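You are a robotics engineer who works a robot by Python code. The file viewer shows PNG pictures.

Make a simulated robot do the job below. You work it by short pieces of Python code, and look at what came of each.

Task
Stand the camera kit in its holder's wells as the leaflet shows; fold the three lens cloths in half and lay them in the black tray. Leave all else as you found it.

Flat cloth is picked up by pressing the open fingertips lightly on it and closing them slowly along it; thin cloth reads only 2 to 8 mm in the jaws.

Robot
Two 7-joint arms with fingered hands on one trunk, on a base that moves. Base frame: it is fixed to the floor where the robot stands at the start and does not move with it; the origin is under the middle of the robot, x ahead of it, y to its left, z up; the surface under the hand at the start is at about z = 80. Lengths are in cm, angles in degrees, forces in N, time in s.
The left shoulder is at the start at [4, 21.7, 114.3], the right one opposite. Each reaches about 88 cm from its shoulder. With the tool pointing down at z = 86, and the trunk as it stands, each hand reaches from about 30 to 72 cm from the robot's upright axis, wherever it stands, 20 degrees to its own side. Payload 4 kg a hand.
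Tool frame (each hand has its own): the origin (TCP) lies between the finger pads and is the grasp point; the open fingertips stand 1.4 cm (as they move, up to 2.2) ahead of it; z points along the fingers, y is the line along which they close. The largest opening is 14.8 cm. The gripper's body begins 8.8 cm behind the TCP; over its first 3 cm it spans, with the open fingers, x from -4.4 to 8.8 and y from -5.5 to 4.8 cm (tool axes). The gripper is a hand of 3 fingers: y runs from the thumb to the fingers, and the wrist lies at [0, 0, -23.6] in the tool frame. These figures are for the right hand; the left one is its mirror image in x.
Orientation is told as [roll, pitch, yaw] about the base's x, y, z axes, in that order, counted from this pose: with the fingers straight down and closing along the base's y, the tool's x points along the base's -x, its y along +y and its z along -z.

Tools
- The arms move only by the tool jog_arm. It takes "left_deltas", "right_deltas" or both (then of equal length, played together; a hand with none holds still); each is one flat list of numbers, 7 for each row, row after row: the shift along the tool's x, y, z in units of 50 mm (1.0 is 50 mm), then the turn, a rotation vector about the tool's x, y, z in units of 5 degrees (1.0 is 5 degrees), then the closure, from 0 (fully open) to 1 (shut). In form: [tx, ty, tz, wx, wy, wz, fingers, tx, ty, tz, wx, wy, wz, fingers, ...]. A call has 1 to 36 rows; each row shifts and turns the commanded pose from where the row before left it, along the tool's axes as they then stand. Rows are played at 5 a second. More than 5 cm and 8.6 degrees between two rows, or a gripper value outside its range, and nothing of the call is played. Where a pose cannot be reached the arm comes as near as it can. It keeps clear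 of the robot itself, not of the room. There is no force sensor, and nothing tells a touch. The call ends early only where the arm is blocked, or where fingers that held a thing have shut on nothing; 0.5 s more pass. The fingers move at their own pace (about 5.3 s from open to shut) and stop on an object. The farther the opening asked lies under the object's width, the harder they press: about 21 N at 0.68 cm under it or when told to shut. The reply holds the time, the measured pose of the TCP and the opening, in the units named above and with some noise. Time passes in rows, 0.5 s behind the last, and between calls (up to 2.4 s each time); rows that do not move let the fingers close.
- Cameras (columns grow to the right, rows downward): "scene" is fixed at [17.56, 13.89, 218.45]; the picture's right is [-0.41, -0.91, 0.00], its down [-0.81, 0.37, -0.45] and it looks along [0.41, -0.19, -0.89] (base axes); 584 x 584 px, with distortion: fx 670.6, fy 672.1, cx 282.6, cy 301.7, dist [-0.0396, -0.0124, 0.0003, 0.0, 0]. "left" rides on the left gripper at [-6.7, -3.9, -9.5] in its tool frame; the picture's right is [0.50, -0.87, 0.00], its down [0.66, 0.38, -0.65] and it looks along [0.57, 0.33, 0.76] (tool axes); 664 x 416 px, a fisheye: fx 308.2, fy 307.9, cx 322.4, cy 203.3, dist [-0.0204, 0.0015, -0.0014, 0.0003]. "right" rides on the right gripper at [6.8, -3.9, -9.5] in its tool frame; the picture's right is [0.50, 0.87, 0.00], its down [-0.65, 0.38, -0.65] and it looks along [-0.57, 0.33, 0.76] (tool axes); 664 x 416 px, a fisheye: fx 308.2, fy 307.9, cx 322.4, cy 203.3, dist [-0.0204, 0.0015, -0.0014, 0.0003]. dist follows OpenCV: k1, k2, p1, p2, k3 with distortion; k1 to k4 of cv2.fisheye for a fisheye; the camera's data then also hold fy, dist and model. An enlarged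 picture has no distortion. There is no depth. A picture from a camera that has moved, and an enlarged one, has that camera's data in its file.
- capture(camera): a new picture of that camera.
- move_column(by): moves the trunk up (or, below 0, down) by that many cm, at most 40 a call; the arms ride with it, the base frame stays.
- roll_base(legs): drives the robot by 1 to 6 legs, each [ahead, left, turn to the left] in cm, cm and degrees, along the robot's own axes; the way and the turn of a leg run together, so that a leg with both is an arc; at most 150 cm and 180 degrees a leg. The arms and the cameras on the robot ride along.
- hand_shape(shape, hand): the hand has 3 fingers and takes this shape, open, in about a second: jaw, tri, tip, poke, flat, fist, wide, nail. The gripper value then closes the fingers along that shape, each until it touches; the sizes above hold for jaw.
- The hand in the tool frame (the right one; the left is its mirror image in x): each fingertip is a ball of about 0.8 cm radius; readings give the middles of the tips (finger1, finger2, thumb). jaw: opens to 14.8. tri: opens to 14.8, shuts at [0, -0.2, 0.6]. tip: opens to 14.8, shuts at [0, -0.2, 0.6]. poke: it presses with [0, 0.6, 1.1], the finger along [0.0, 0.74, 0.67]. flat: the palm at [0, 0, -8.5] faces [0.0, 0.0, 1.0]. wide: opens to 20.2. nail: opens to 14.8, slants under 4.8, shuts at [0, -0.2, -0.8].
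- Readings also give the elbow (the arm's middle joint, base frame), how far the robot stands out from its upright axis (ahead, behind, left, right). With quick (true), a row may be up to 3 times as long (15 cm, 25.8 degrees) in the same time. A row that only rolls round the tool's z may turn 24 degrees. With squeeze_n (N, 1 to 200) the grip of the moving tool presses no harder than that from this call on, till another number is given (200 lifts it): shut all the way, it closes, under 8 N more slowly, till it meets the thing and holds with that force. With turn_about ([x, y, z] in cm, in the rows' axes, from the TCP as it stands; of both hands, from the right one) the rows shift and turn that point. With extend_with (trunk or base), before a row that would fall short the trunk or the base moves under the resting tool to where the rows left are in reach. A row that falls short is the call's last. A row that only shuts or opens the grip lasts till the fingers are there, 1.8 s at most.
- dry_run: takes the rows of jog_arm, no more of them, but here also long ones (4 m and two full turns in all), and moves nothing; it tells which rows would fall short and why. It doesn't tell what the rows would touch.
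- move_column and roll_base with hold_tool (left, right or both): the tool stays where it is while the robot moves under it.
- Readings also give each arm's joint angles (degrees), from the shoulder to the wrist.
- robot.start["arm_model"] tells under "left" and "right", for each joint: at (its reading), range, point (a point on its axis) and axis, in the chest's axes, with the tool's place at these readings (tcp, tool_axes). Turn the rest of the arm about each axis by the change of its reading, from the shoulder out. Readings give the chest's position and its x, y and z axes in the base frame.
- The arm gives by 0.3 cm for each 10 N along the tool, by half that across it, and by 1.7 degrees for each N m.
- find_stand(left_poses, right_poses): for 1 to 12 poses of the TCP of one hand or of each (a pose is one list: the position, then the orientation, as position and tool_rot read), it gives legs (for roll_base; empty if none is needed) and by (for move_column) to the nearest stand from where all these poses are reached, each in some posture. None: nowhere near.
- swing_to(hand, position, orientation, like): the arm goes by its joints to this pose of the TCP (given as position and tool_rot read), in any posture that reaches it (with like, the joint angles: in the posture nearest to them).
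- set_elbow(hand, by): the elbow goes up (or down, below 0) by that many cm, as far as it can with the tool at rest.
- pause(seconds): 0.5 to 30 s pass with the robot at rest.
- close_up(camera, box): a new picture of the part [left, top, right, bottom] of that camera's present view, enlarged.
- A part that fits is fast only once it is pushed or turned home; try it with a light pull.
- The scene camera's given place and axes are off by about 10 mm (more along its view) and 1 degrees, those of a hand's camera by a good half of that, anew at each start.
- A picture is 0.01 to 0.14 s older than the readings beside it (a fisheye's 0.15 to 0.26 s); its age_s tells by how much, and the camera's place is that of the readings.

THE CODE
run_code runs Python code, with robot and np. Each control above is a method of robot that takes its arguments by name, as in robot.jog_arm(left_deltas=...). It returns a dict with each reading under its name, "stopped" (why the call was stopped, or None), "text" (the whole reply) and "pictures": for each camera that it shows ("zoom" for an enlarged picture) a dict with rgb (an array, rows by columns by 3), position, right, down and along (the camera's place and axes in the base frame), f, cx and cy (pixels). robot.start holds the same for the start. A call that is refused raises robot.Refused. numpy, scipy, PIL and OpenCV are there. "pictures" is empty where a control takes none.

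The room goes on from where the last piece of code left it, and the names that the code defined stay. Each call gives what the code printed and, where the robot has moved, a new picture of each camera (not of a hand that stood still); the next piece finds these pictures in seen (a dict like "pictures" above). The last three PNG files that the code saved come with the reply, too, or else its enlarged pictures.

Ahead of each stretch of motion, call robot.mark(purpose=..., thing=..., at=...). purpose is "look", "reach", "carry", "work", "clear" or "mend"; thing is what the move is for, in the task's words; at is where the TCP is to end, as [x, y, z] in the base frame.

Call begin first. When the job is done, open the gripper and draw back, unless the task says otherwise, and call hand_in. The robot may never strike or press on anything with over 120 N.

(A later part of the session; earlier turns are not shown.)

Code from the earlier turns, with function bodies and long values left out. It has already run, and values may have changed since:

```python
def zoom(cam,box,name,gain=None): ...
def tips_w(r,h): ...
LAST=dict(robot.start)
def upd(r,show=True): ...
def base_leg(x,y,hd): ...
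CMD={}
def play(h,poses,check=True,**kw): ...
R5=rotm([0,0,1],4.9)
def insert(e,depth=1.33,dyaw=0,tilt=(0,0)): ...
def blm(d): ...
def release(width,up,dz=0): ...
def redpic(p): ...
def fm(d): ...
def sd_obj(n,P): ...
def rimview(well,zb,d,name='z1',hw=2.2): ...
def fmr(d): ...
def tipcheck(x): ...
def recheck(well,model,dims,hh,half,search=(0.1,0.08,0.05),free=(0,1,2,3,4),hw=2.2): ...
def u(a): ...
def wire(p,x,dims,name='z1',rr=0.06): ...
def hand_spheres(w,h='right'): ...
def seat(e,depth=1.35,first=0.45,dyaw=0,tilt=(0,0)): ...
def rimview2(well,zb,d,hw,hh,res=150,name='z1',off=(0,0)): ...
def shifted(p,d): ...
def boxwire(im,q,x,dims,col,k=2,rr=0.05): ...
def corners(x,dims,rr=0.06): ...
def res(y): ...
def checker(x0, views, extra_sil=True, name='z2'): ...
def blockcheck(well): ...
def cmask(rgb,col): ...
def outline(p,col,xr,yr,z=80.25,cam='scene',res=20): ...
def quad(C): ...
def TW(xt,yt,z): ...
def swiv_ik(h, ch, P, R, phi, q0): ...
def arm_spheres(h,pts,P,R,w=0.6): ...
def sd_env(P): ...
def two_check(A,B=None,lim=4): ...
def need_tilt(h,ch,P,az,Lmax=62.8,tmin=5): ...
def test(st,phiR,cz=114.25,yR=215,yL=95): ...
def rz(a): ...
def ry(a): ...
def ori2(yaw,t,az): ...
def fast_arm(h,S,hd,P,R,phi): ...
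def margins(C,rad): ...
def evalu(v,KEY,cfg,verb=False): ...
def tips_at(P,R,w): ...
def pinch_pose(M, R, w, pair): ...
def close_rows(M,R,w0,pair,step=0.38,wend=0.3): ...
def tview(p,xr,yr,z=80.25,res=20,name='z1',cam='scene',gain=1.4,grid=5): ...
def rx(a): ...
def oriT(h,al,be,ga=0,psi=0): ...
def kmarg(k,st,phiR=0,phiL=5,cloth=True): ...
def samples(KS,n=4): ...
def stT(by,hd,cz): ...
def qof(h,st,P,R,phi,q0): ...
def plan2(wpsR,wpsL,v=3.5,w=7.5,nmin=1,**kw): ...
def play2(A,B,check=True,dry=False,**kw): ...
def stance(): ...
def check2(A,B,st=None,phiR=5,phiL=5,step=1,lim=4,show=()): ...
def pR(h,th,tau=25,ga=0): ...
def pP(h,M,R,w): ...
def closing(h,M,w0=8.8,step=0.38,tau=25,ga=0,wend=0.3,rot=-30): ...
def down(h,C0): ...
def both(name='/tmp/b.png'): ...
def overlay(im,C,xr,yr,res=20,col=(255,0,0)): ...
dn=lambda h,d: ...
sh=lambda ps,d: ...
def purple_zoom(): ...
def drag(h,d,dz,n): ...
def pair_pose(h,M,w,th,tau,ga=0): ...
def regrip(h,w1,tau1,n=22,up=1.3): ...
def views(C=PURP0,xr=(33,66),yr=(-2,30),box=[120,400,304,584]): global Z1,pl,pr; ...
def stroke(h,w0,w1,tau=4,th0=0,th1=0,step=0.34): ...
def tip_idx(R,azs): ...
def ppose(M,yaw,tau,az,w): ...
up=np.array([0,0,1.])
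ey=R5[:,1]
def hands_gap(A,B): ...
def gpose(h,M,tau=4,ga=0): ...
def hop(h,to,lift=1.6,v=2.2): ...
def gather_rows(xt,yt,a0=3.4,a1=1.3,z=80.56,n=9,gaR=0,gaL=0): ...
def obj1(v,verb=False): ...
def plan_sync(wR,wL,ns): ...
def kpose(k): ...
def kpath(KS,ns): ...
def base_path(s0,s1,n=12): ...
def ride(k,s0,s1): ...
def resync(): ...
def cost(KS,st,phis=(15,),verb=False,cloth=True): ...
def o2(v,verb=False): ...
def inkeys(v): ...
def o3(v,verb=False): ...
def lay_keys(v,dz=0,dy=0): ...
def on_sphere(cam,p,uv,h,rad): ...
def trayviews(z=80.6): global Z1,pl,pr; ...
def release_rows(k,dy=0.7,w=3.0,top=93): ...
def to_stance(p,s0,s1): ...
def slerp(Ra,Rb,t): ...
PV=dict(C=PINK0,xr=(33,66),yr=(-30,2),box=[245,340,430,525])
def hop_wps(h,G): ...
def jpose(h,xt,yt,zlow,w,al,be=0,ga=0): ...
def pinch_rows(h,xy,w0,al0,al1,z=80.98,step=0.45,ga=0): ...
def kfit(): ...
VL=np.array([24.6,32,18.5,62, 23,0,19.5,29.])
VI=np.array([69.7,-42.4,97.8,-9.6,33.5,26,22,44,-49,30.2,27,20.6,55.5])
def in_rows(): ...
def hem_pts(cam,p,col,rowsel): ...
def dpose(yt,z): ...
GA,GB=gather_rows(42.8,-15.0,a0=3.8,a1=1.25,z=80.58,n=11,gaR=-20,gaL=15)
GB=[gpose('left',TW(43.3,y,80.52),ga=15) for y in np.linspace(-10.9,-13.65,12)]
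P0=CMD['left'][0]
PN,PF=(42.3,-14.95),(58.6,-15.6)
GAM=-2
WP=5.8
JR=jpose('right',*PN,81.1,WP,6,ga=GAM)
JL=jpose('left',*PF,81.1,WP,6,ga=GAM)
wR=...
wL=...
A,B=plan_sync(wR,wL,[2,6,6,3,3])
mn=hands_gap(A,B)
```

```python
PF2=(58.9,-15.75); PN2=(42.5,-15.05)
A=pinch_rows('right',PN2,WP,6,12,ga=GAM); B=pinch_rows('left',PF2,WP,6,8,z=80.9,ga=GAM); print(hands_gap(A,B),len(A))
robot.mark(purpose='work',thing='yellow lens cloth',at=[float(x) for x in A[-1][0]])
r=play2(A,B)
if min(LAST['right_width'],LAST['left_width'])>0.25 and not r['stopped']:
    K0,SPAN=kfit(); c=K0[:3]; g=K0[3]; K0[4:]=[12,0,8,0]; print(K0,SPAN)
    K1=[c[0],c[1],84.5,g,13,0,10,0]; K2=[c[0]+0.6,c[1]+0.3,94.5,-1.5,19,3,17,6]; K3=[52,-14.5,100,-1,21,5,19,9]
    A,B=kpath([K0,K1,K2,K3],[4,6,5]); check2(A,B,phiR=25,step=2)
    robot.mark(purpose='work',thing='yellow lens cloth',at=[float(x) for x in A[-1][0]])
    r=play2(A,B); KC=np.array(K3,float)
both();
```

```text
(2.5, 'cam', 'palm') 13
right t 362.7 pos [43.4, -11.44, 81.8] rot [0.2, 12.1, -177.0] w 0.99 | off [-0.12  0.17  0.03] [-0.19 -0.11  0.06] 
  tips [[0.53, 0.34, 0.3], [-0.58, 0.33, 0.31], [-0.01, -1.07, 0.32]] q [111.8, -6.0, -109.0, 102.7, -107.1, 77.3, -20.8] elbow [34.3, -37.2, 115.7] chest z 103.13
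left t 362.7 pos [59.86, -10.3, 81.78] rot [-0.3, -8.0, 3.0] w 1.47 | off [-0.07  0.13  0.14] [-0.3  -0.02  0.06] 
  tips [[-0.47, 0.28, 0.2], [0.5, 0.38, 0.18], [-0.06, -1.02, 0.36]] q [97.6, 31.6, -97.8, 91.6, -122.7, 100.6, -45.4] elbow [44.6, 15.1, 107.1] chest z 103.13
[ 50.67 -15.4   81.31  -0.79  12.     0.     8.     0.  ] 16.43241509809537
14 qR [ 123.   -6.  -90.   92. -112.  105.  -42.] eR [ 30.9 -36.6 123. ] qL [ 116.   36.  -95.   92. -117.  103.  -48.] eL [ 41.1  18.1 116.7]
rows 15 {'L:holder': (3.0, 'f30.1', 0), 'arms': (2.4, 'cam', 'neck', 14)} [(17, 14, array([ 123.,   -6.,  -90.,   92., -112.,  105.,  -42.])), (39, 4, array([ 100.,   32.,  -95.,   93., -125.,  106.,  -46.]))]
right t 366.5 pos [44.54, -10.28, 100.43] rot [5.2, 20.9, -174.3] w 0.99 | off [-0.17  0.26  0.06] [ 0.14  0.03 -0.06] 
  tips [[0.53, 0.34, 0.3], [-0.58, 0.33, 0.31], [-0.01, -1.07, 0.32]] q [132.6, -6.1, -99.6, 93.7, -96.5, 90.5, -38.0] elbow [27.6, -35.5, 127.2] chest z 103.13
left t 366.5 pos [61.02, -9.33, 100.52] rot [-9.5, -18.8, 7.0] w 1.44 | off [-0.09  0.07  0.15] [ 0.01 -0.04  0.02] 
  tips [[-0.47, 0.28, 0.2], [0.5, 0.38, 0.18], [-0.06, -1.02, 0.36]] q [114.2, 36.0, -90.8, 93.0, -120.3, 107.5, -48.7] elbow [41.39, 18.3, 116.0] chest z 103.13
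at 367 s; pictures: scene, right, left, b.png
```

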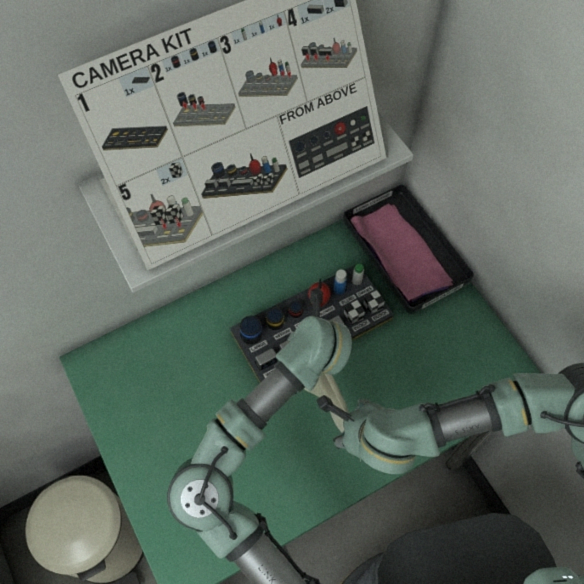

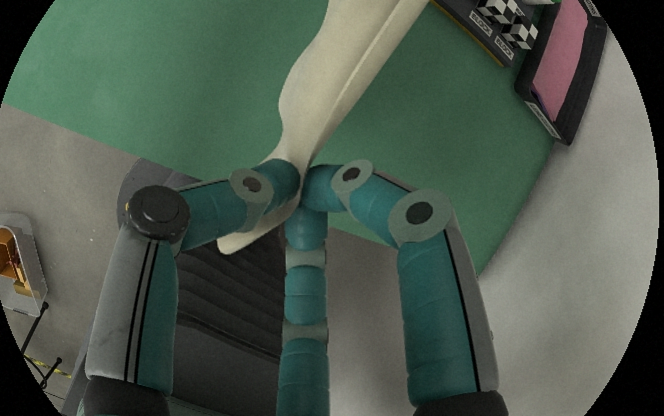

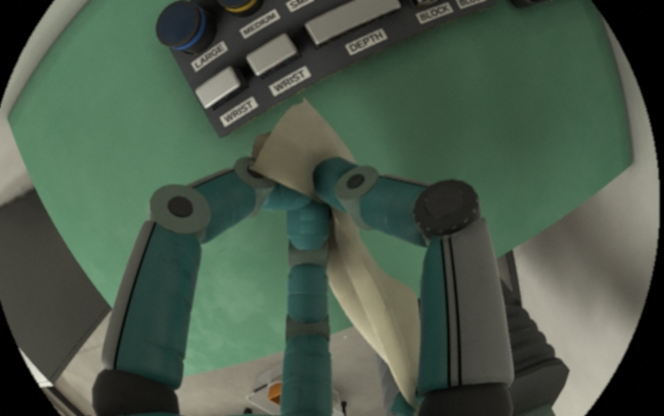

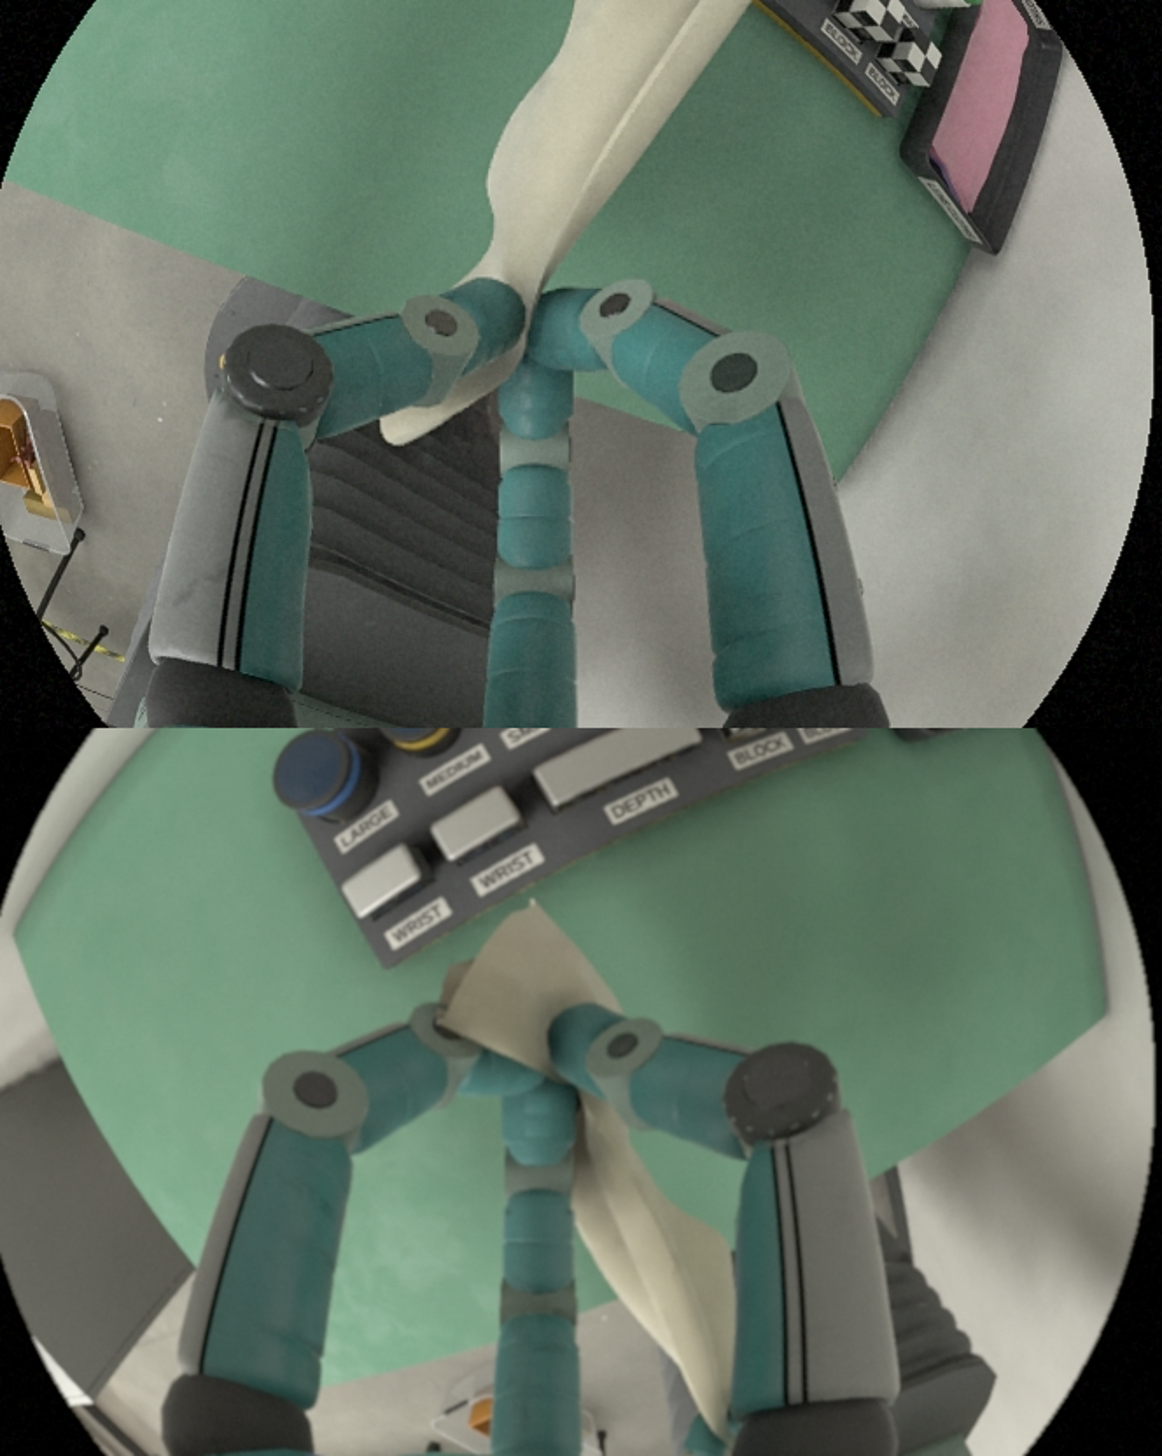

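```python
S0=stance(); ST=(10.0,-16.5,-31.7,S0[3]); FLAP=11.5
for s in base_path(S0,ST,4):
    kk=ride(KC,S0,s); m,_,_=kmarg(kk,s,phiR=30); print(np.round(s,1),np.round(kk[:4],1),{a:round(float(b),1) for a,b in m.items() if b<4})
robot.mark(purpose='carry',thing='yellow lens cloth',at=[float(x) for x in TW(70,-47,84.5)])
leg=base_leg(*ST[:3]); print(leg)
r=upd(robot.roll_base(legs=[leg]),False); print(r['stopped'],LAST['time'],LAST['robot x, y, heading'],LAST['chest position'],LAST['right_elbow'],LAST['left_elbow'],LAST['right_width'],LAST['left_width'])
resync(); KC,sp=kfit(); print(KC,sp,SPAN); SN=stance()
SPAN=sp+0.35; XC=78.45
LAYYZ=[(-56.3,92.2),(-55.9,91.6),(-54.6,91.0),(-53.2,89.8),(-51.7,88.5),(-49.8,86.7),(-48.2,85.3),(-46.9,84.1)]
KL=lay_keys(VL); o2(VL,True); o3(VI,True)
```

```text
[  0.6 -14.4 -12.6 103.1] [ 52.  -14.5 100.   -1. ] {'arms': 2.4}
[  3.  -14.7 -17.4 103.1] [ 54.2 -19.3 100.   -5.8] {'arms': 2.4}
[  5.4 -15.1 -22.2 103.1] [ 56.  -24.3 100.  -10.5] {'arms': 2.4}
[  7.7 -15.7 -26.9 103.1] [ 57.4 -29.4 100.  -15.3] {'arms': 2.4}
[ 10.  -16.5 -31.7 103.1] [ 58.3 -34.6 100.  -20.1] {'arms': 2.4}
[9.558721671914027, 1.6457941071697975, -19.1]
None 368.5 [10.29, -16.5, -31.8] [10.72, -16.6, 103.13] [28.6, -45.3, 127.2] [59.3, 1.0, 116.0] 0.99 1.44
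[ 58.33 -34.53 100.01 -20.57  21.01   4.7   19.02   8.72] 16.441941121118944 16.43241509809537
[ 78.4 -55.9  92.2   2.8  24.6  32.   18.5  62. ] 61.3 62.6 {'Rrw': 1.8, 'Lbw': 2.4, 'arms': 3.2}
[ 78.4 -54.3  91.    2.3  24.4  25.9  18.7  55.8] 61.5 62.6 {'Rrw': 2.3, 'Lbw': 2.4, 'arms': 3.1, 'Rj2': 3.1}
[ 78.4 -51.5  88.5   1.4  24.1  15.4  19.   45.1] 61.9 62.7 {'Rrw': 2.4, 'Lbw': 2.2, 'arms': 3.0, 'Rj2': 2.9}
[ 78.4 -48.1  85.3   0.4  23.7   2.7  19.4  32.3] 62.1 63.2 {'Rrw': 2.2, 'Lbw': 2.2, 'arms': 2.8, 'Lreach': 3.1, 'Rj2': 3.0}
[ 61.5 -36.6  99.4 -17.7  25.8  12.4  20.2  20.1] 50.1 50.1 {'Lshelf': 2.4, 'arms': 2.9}
[ 64.4 -38.6  98.8 -14.9  29.8  19.   21.2  30.1] 50.8 51.1 {'Lshelf': 2.1, 'arms': 3.2, 'Rj2': 3.0, 'cloth': 3.0}
[ 67.2 -40.6  98.2 -12.2  32.5  23.9  21.8  38.3] 51.6 52.2 {'Lshelf': 2.9, 'arms': 3.2, 'Rj2': 3.0, 'cloth': 2.2}
[ 69.7 -42.4  97.8  -9.6  33.5  26.   22.   44. ] 52.7 53.6 {'Rrw': 2.7, 'arms': 3.2}
[ 72.4 -44.1  97.5  -6.9  33.2  26.3  21.9  47.8] 54.4 55.5 {'Rrw': 2.3, 'arms': 3.3}
[ 75.1 -45.8  97.2  -4.1  32.4  26.5  21.5  50.9] 56.7 57.5 {'Rrw': 2.6}
[ 77.2 -47.4  97.   -1.6  31.3  26.7  21.1  53.3] 58.7 59.2 {'Rrw': 3.1, 'Rj2': 2.8}
[ 78.2 -49.   96.6   0.   30.2  27.   20.6  55.5] 59.7 60.2 {'Rrw': 3.1, 'Lbw': 2.8, 'Rj2': 2.7}
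[ 78.3 -50.7  95.9   1.   29.1  27.7  20.2  57.5] 60.0 60.6 {'Rrw': 2.6, 'Lbw': 2.7, 'Rj2': 3.1}
[ 78.4 -52.4  94.9   1.9  27.7  28.8  19.6  59.3] 60.4 61.1 {'Rrw': 2.2, 'Lbw': 2.6}
at 368 s; pictures: scene, right, left
```

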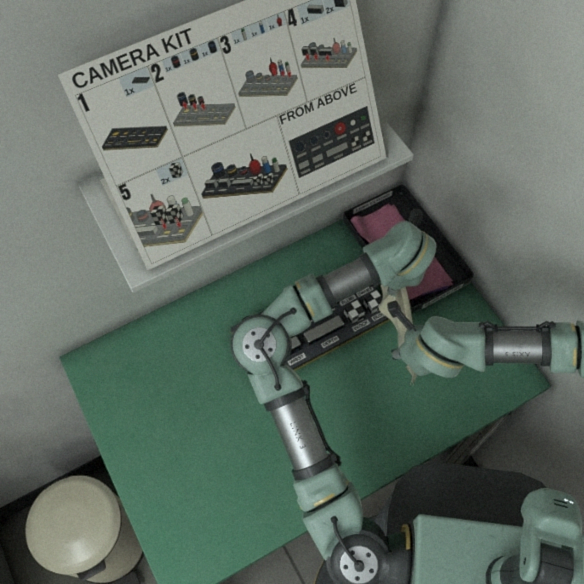

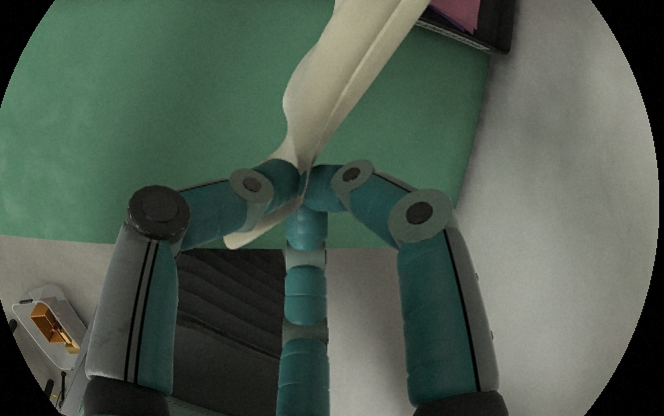

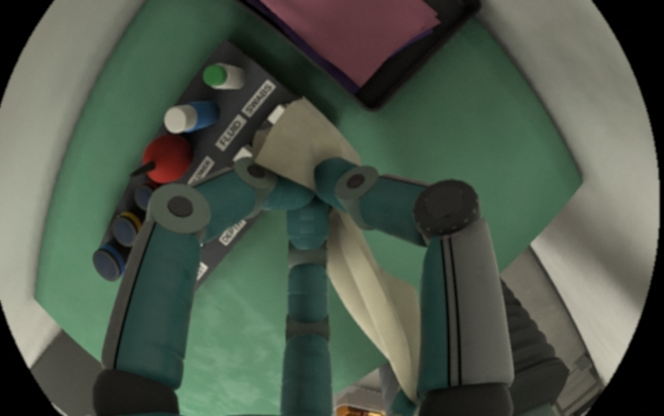

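```python
A,B=in_rows(); check2(A,B,phiR=30,phiL=0,step=2)
robot.mark(purpose='carry',thing='yellow lens cloth',at=[float(x) for x in A[-1][0]])
r=play2(A,B); KC=KL[0]
pr,pl=both(); zs=zoom('scene',[390,160,480,270],'/tmp/z1',gain=1.8)
```

```text
18 qR [ 107.  -10. -113.   48. -120.   80.  -96.] eR [ 36.3 -47.6 112.5] qL [ 89.  22. -90.  39. -75.  33. -44.] eL [ 60.7  -9.8 103. ]
rows 19 {'arms': (2.7, 'cam', 'neck', 0), 'L:shelf': (3.0, 'wrist', 2), 'R:rightwall': (1.3, 'f150.1', 18), 'L:backwall': (2.4, 'cam', 18), 'L:rightwall': (2.9, 'f270.0', 18)} [(12, 10, array([ 114.,  -11., -108.,   60., -121.,   84.,  -83.])), (37, 18, array([ 89.,  22., -90.,  39., -75.,  33., -44.]))]
right t 372.6 pos [74.44, -49.91, 92.59] rot [34.5, 20.8, -158.7] w 0.99 | off [0.01 0.04 0.08] [ 0.05 -0.12 -0.04] 
  tips [[0.52, 0.31, 0.21], [-0.57, 0.43, 0.38], [-0.01, -1.07, 0.32]] q [112.0, -11.3, -123.7, 50.0, -107.5, 72.5, -92.5] elbow [35.6, -46.3, 114.9] chest z 103.13
left t 372.6 pos [91.14, -47.48, 92.46] rot [-63.1, -8.8, 24.2] w 1.44 | off [0.05 0.07 0.08] [ 0.22 -0.16  0.06] 
  tips [[-0.47, 0.28, 0.2], [0.5, 0.38, 0.18], [-0.06, -1.02, 0.36]] q [81.4, 19.7, -59.4, 40.7, -109.6, 46.1, -43.0] elbow [60.0, -10.2, 99.5] chest z 103.13
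at 374 s; pictures: scene, right, left, b.png, z1.png
```

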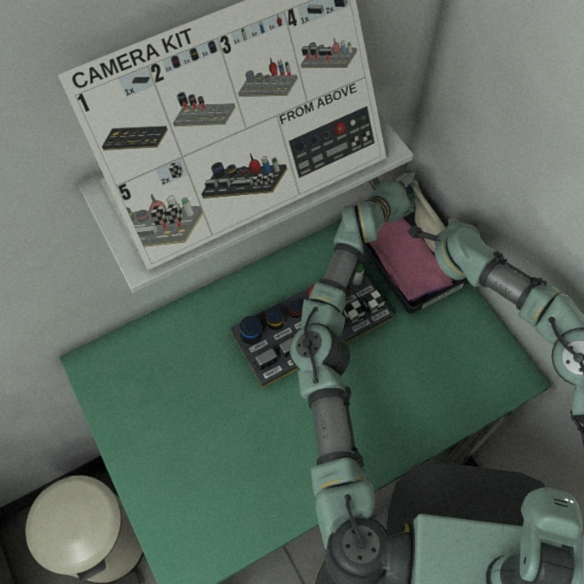

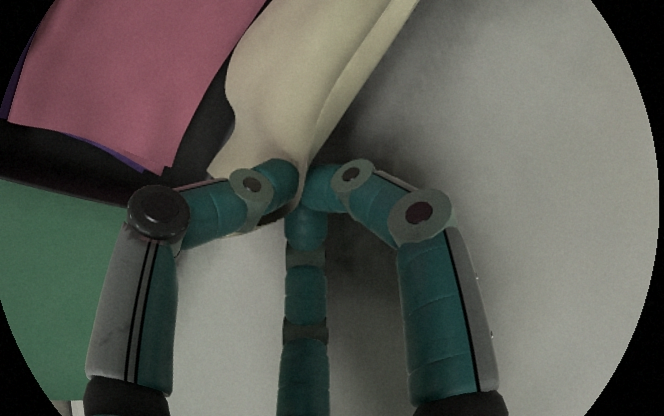

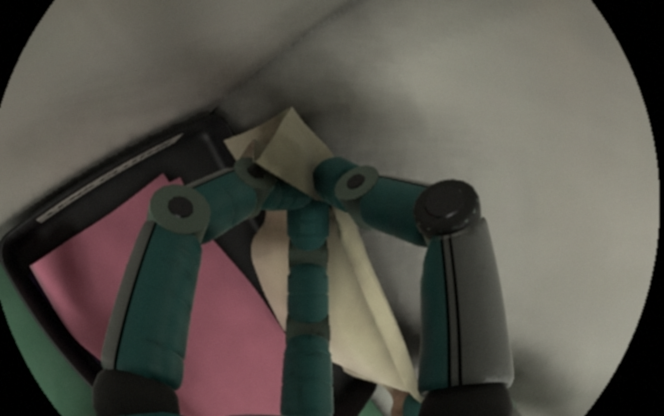

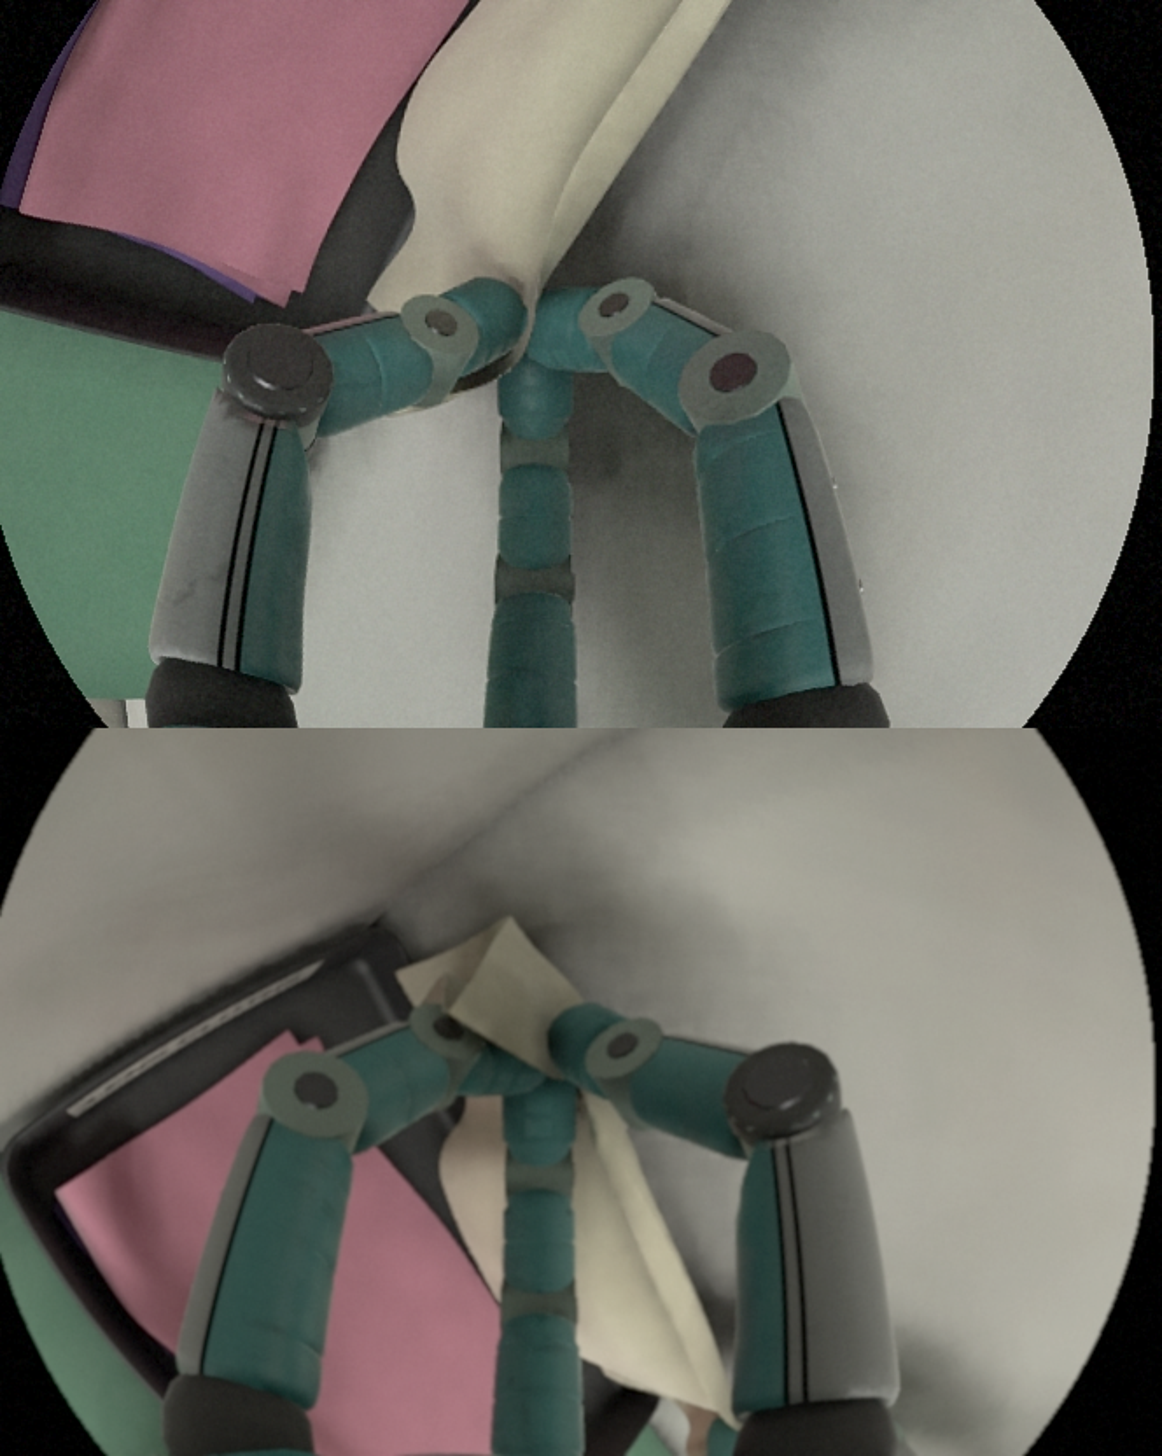

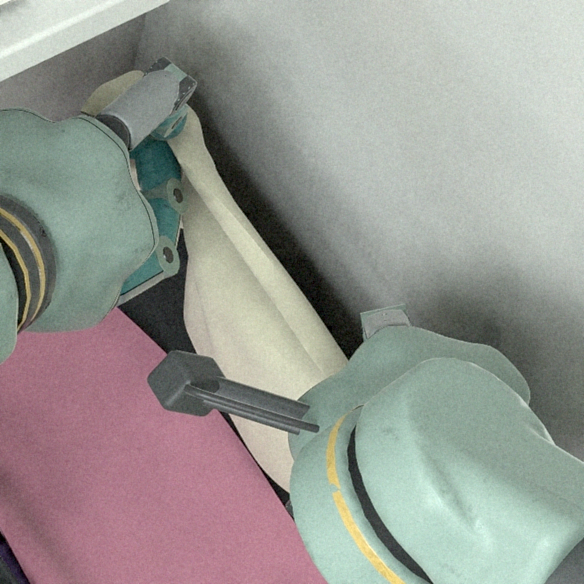

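```python
LAYYZ=[(-56.3,92.2),(-55.9,91.55),(-54.6,90.9),(-53.2,89.8),(-51.8,88.5),(-50.0,86.8),(-48.5,85.4),(-47.2,84.2)]
KL=lay_keys(VL)
A,B=kpath(KL,[1,2,2,2,2,2,3]); check2(A,B,phiR=20,phiL=-20,step=1,lim=3)
robot.mark(purpose='carry',thing='yellow lens cloth',at=[float(x) for x in A[-1][0]])
r=play2(A,B); KC=KL[-1]
trayviews(81.2); both();
```

```text
13 qR [  99.   -9. -107.   42.  -94.   72.  -96.] eR [ 37.1 -48.4 107.8] qL [  86.   17.  -69.   30. -127.   75.  -58.] eL [ 59.7 -12.8 102. ]
rows 14 {'R:rightwall': (1.6, 'f150.1', 0), 'L:backwall': (2.2, 'cam', 6), 'arms': (2.7, 'cam', 'neck', 11), 'R:trayrim': (1.8, 'f150.1', 13), 'L:trayrim': (1.6, 'f150.2', 13)} [(13, 3, array([ 103.,  -10., -105.,   46., -121.,   83.,  -98.])), (28, 13, array([  86.,   17.,  -69.,   30., -127.,   75.,  -58.]))]
right t 377.9 pos [73.77, -41.0, 84.66] rot [-2.3, 23.4, -176.2] w 0.99 | off [0.1  0.07 0.09] [ 0.1   0.09 -0.18] 
  tips [[0.53, 0.43, 0.27], [-0.64, 0.43, 0.33], [-0.01, -1.07, 0.32]] q [100.1, -9.1, -108.4, 43.3, -92.1, 71.1, -95.0] elbow [36.6, -48.2, 108.5] chest z 103.13
left t 377.9 pos [90.33, -39.34, 84.63] rot [-29.0, -17.3, 14.4] w 1.42 | off [-0.08  0.11  0.1 ] [-0.06 -0.1   0.19] 
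  tips [[-0.47, 0.28, 0.2], [0.5, 0.38, 0.18], [-0.06, -1.02, 0.36]] q [88.8, 18.5, -79.7, 34.1, -118.7, 71.7, -53.0] elbow [59.8, -11.4, 103.0] chest z 103.13
at 379 s; pictures: scene, right, left, z1.png, b.png
```

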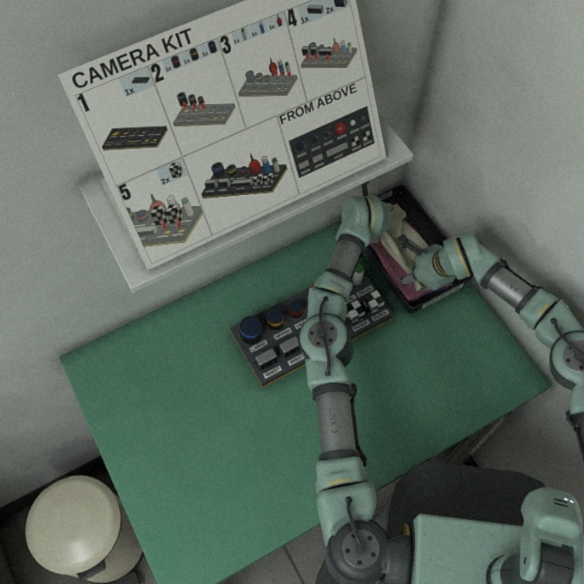

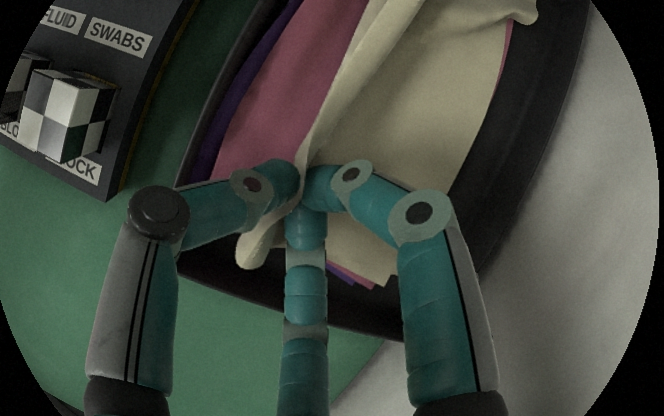

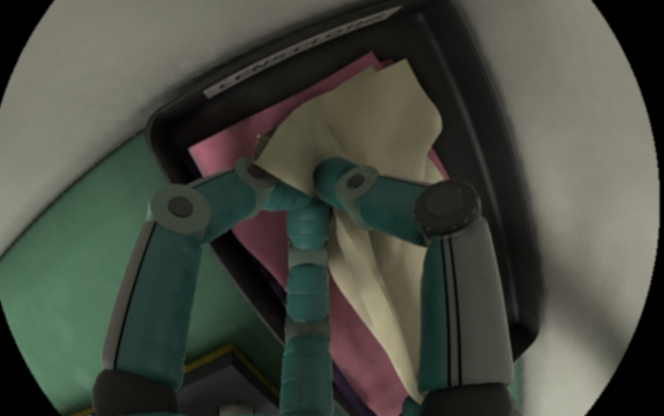

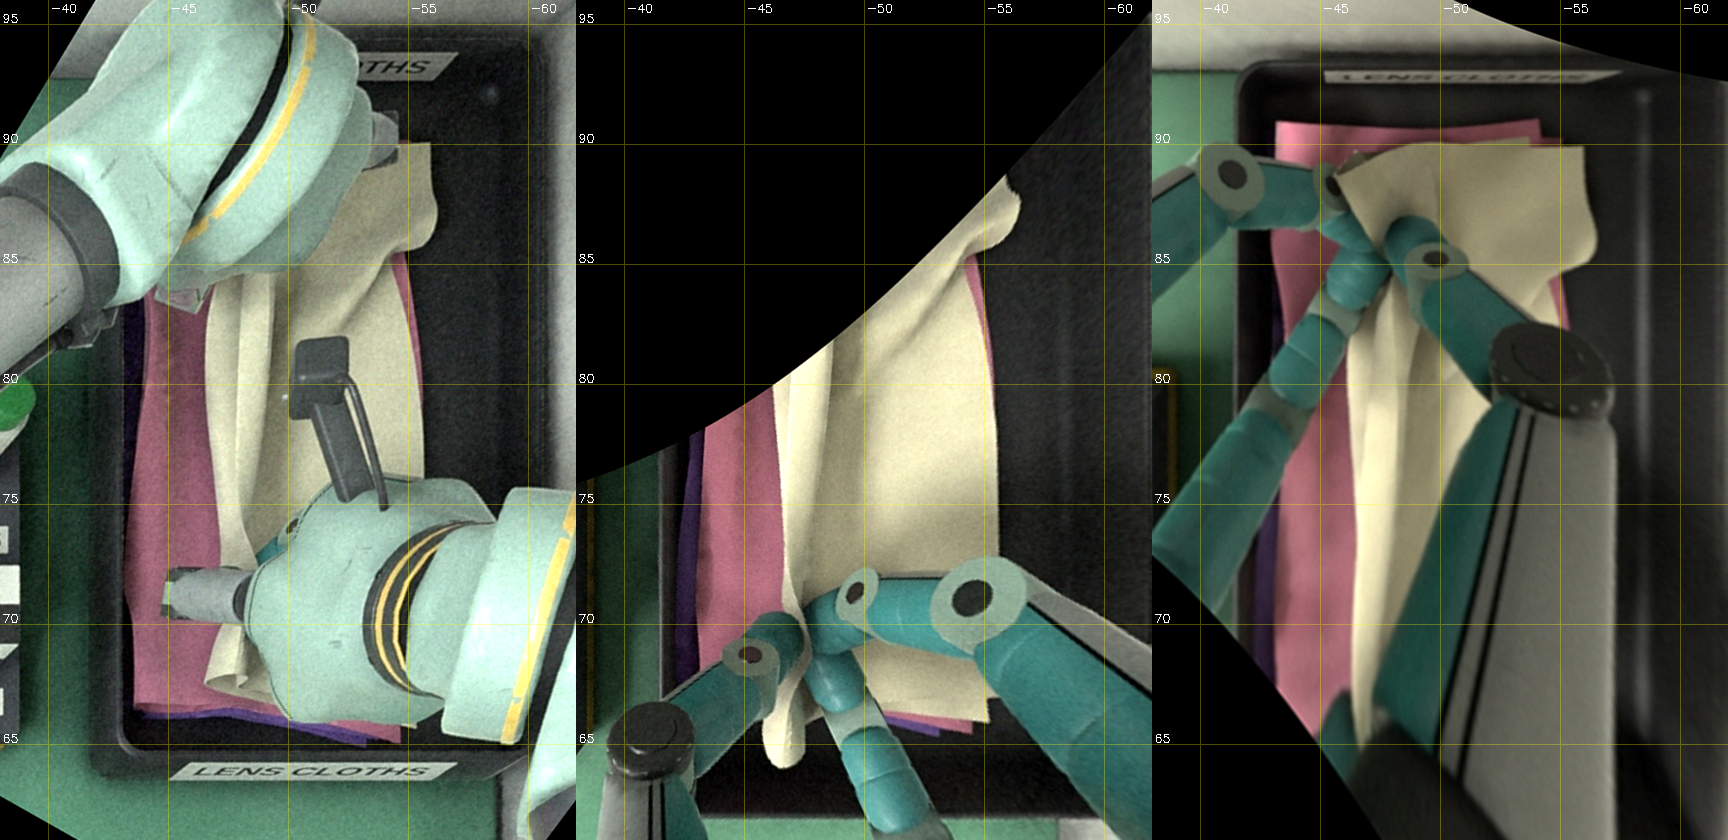

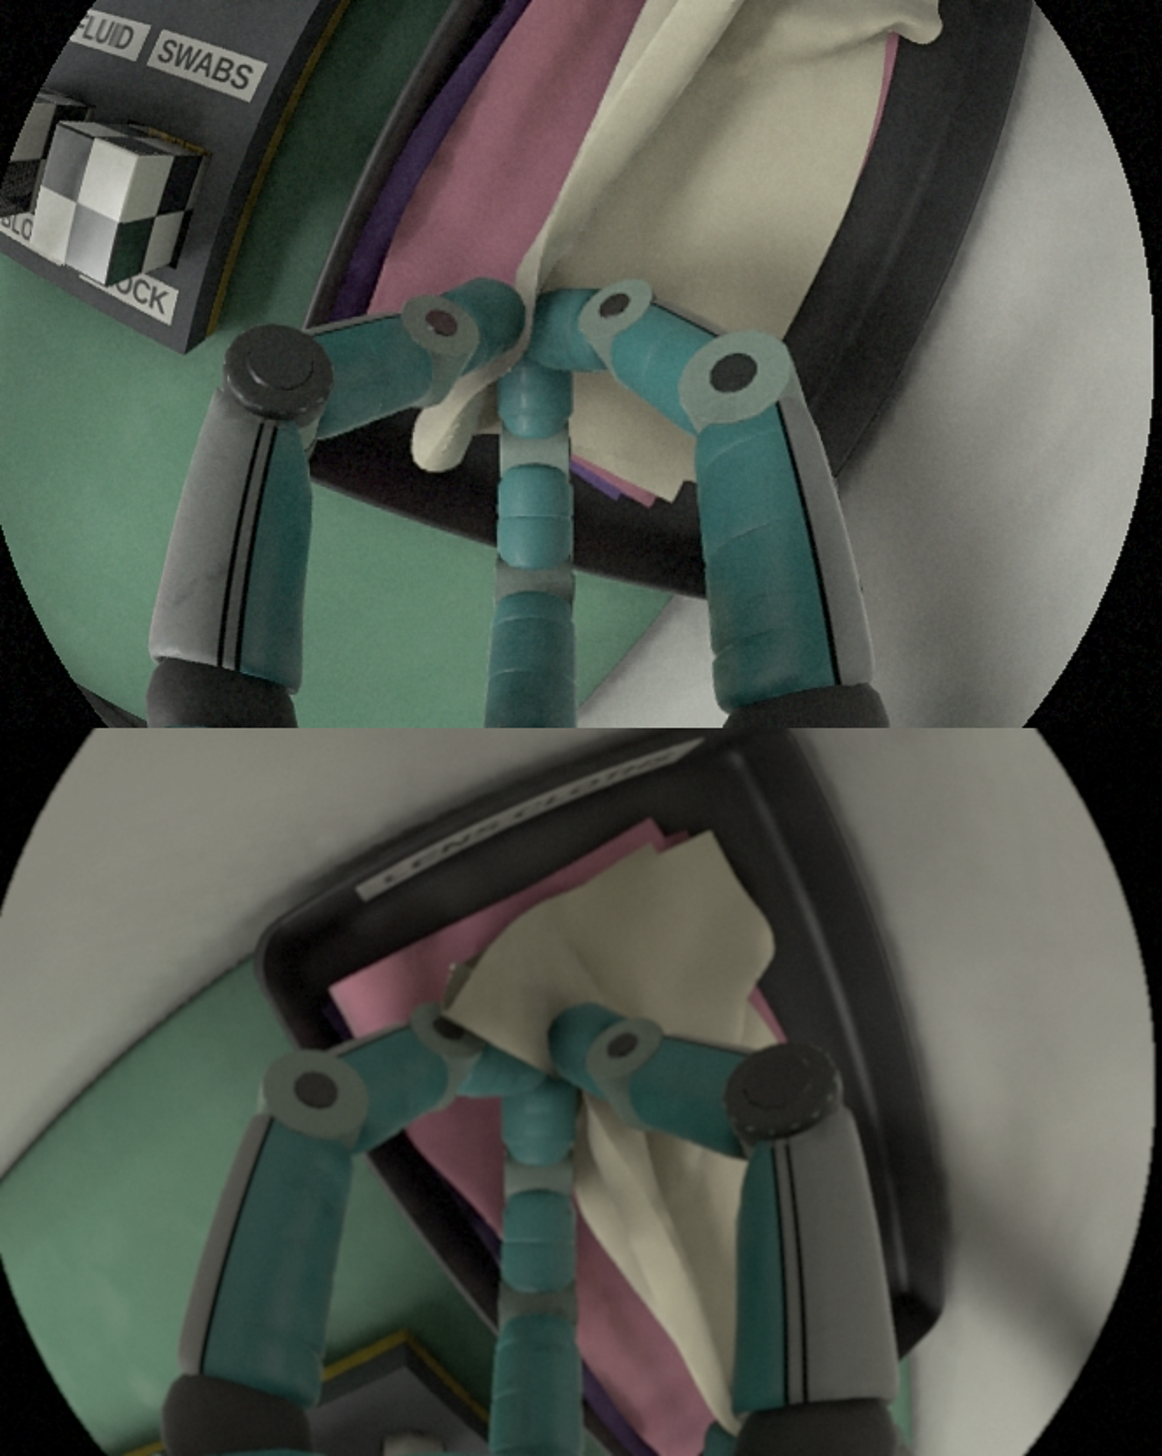

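```python
A,B,ks=release_rows(KC,dy=0.7)
robot.mark(purpose='clear',thing='yellow lens cloth',at=[float(x) for x in A[-1][0]])
r=play2(A,B); KC=ks[-1]
trayviews(81.4); both();
```

```text
right t 382.8 pos [71.28, -38.34, 93.97] rot [-2.3, 23.4, -176.2] w 3.06 | off [-0.08  0.02  0.1 ] [ 0.1   0.09 -0.18] 
  tips [[1.98, 1.17, 0.53], [-2.04, 1.09, 0.54], [0.02, -2.35, 0.56]] q [110.8, -7.1, -106.3, 51.6, -90.5, 77.7, -91.2] elbow [34.9, -48.5, 115.1] chest z 103.13
left t 382.8 pos [87.95, -36.73, 93.95] rot [-29.0, -17.3, 14.4] w 3.04 | off [-0.15  0.01  0.12] [-0.06 -0.1   0.19] 
  tips [[-2.1, 1.14, 0.48], [1.94, 1.09, 0.62], [0.01, -2.29, 0.68]] q [97.7, 26.4, -82.8, 50.0, -120.1, 82.1, -47.7] elbow [60.7, -6.3, 108.1] chest z 103.13
at 383 s; pictures: scene, right, left, z1.png, b.png
```

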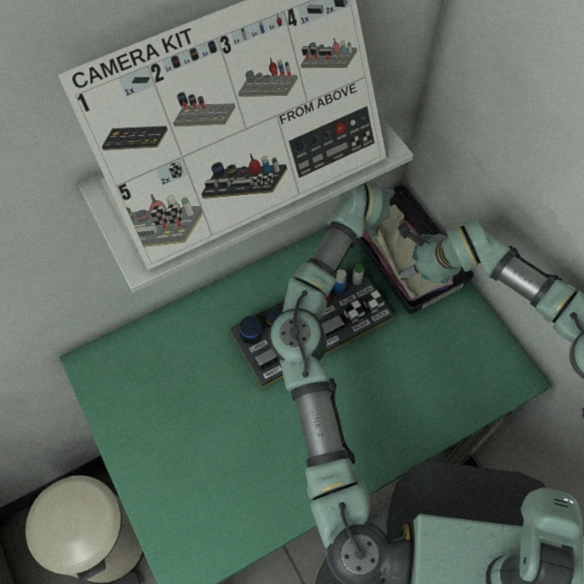

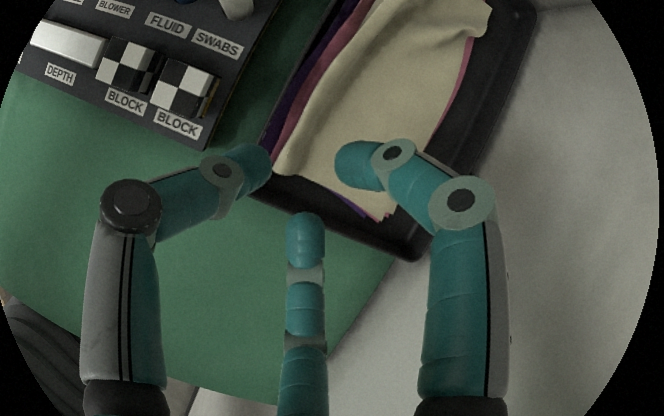

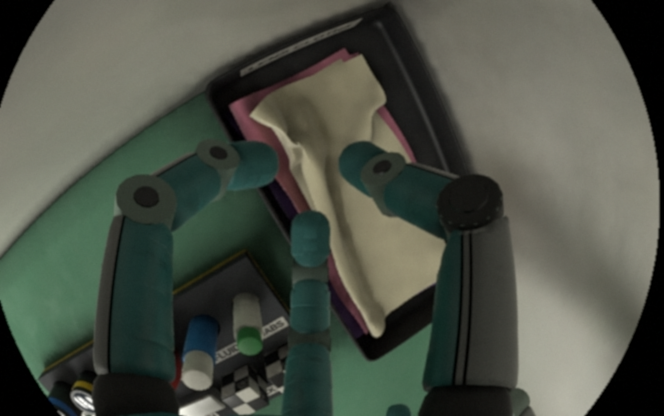

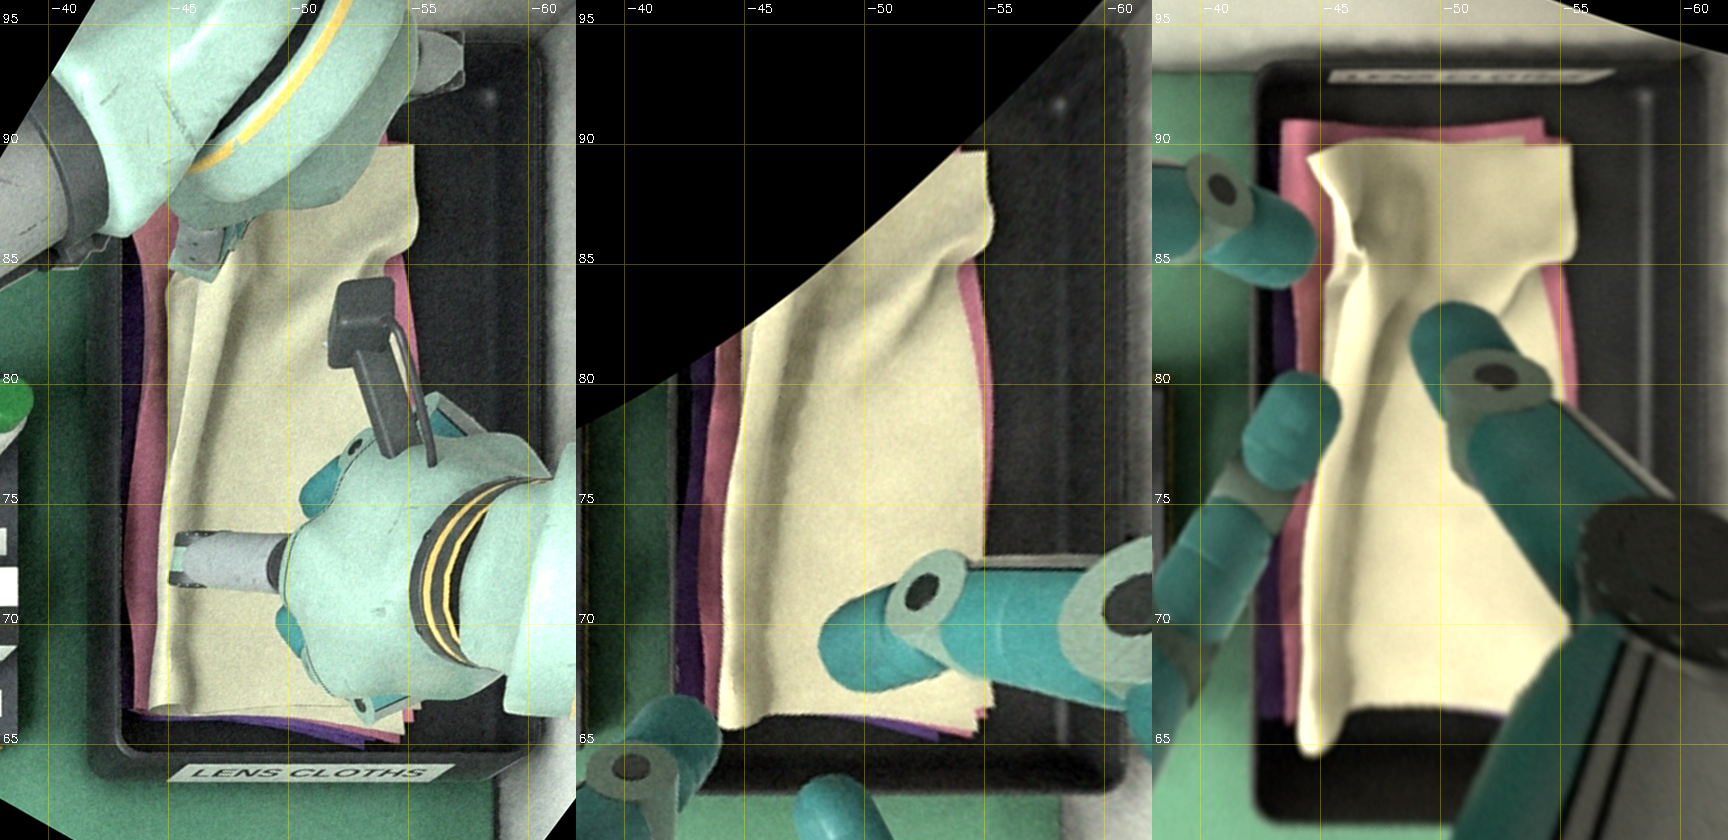

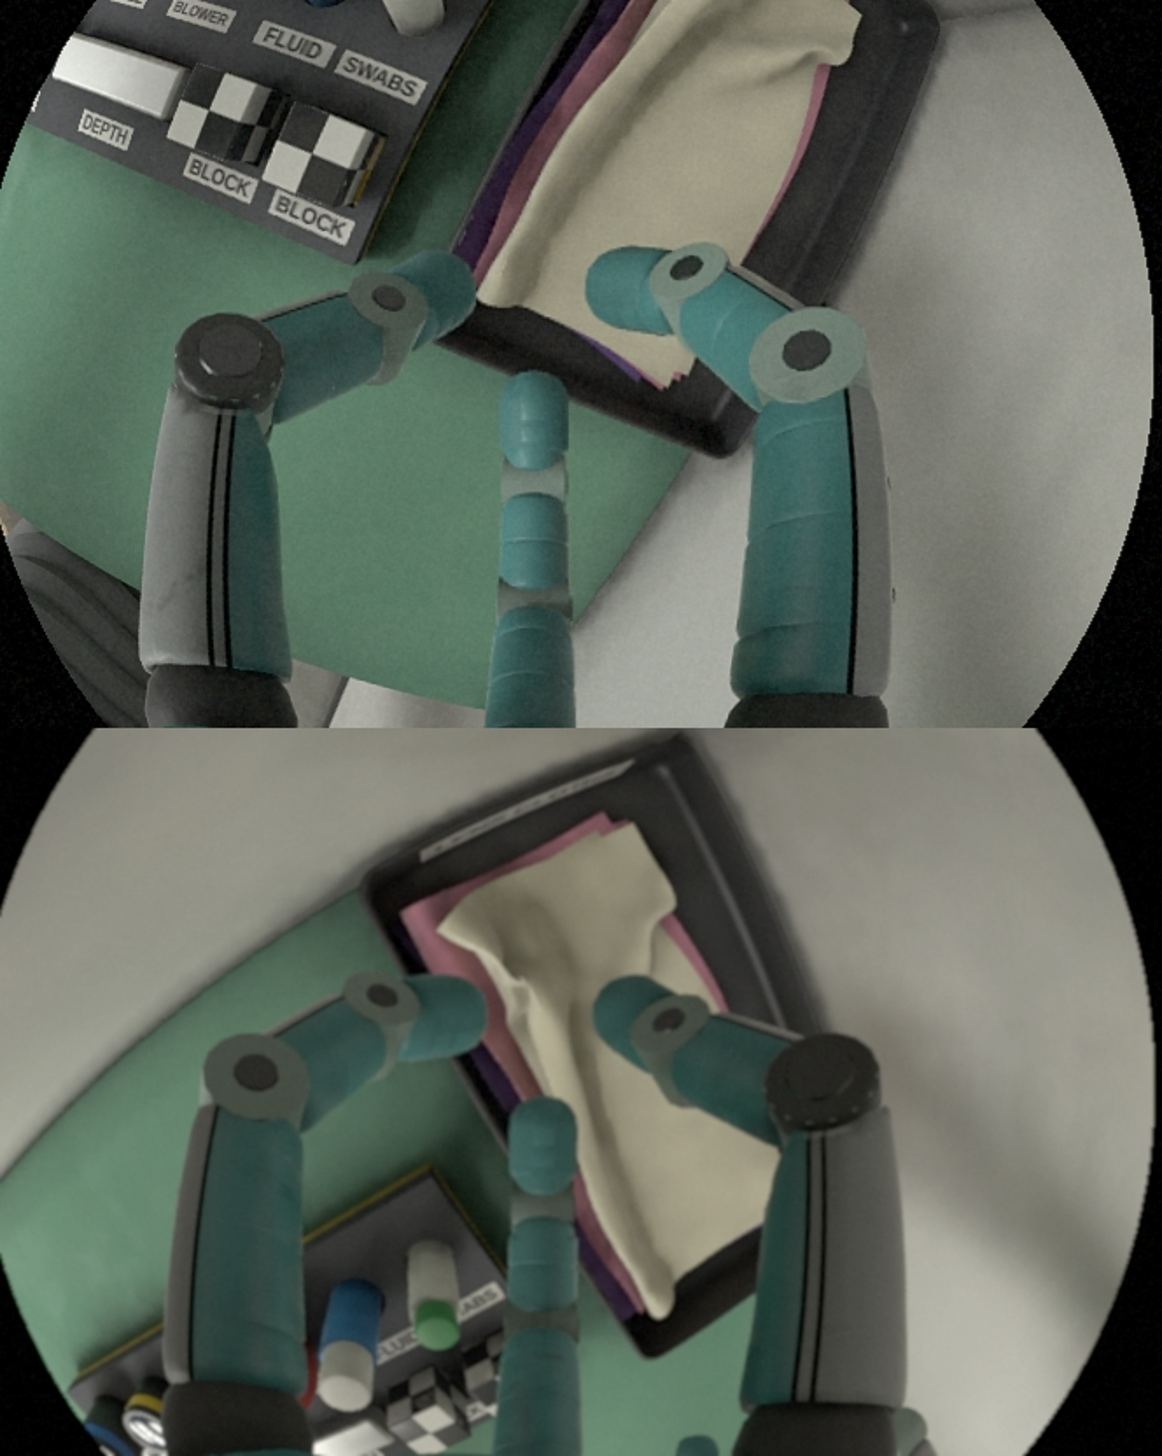

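```python
import inspect
from PIL import Image
for c in ['scene','left','right']:
    r=robot.capture(camera=c)
    Image.fromarray(r['pictures'][c]['rgb']).save(f'/tmp/now_{c}.png')
```

```text
at 383 s; pictures: now_scene.png, now_left.png, now_right.png
```

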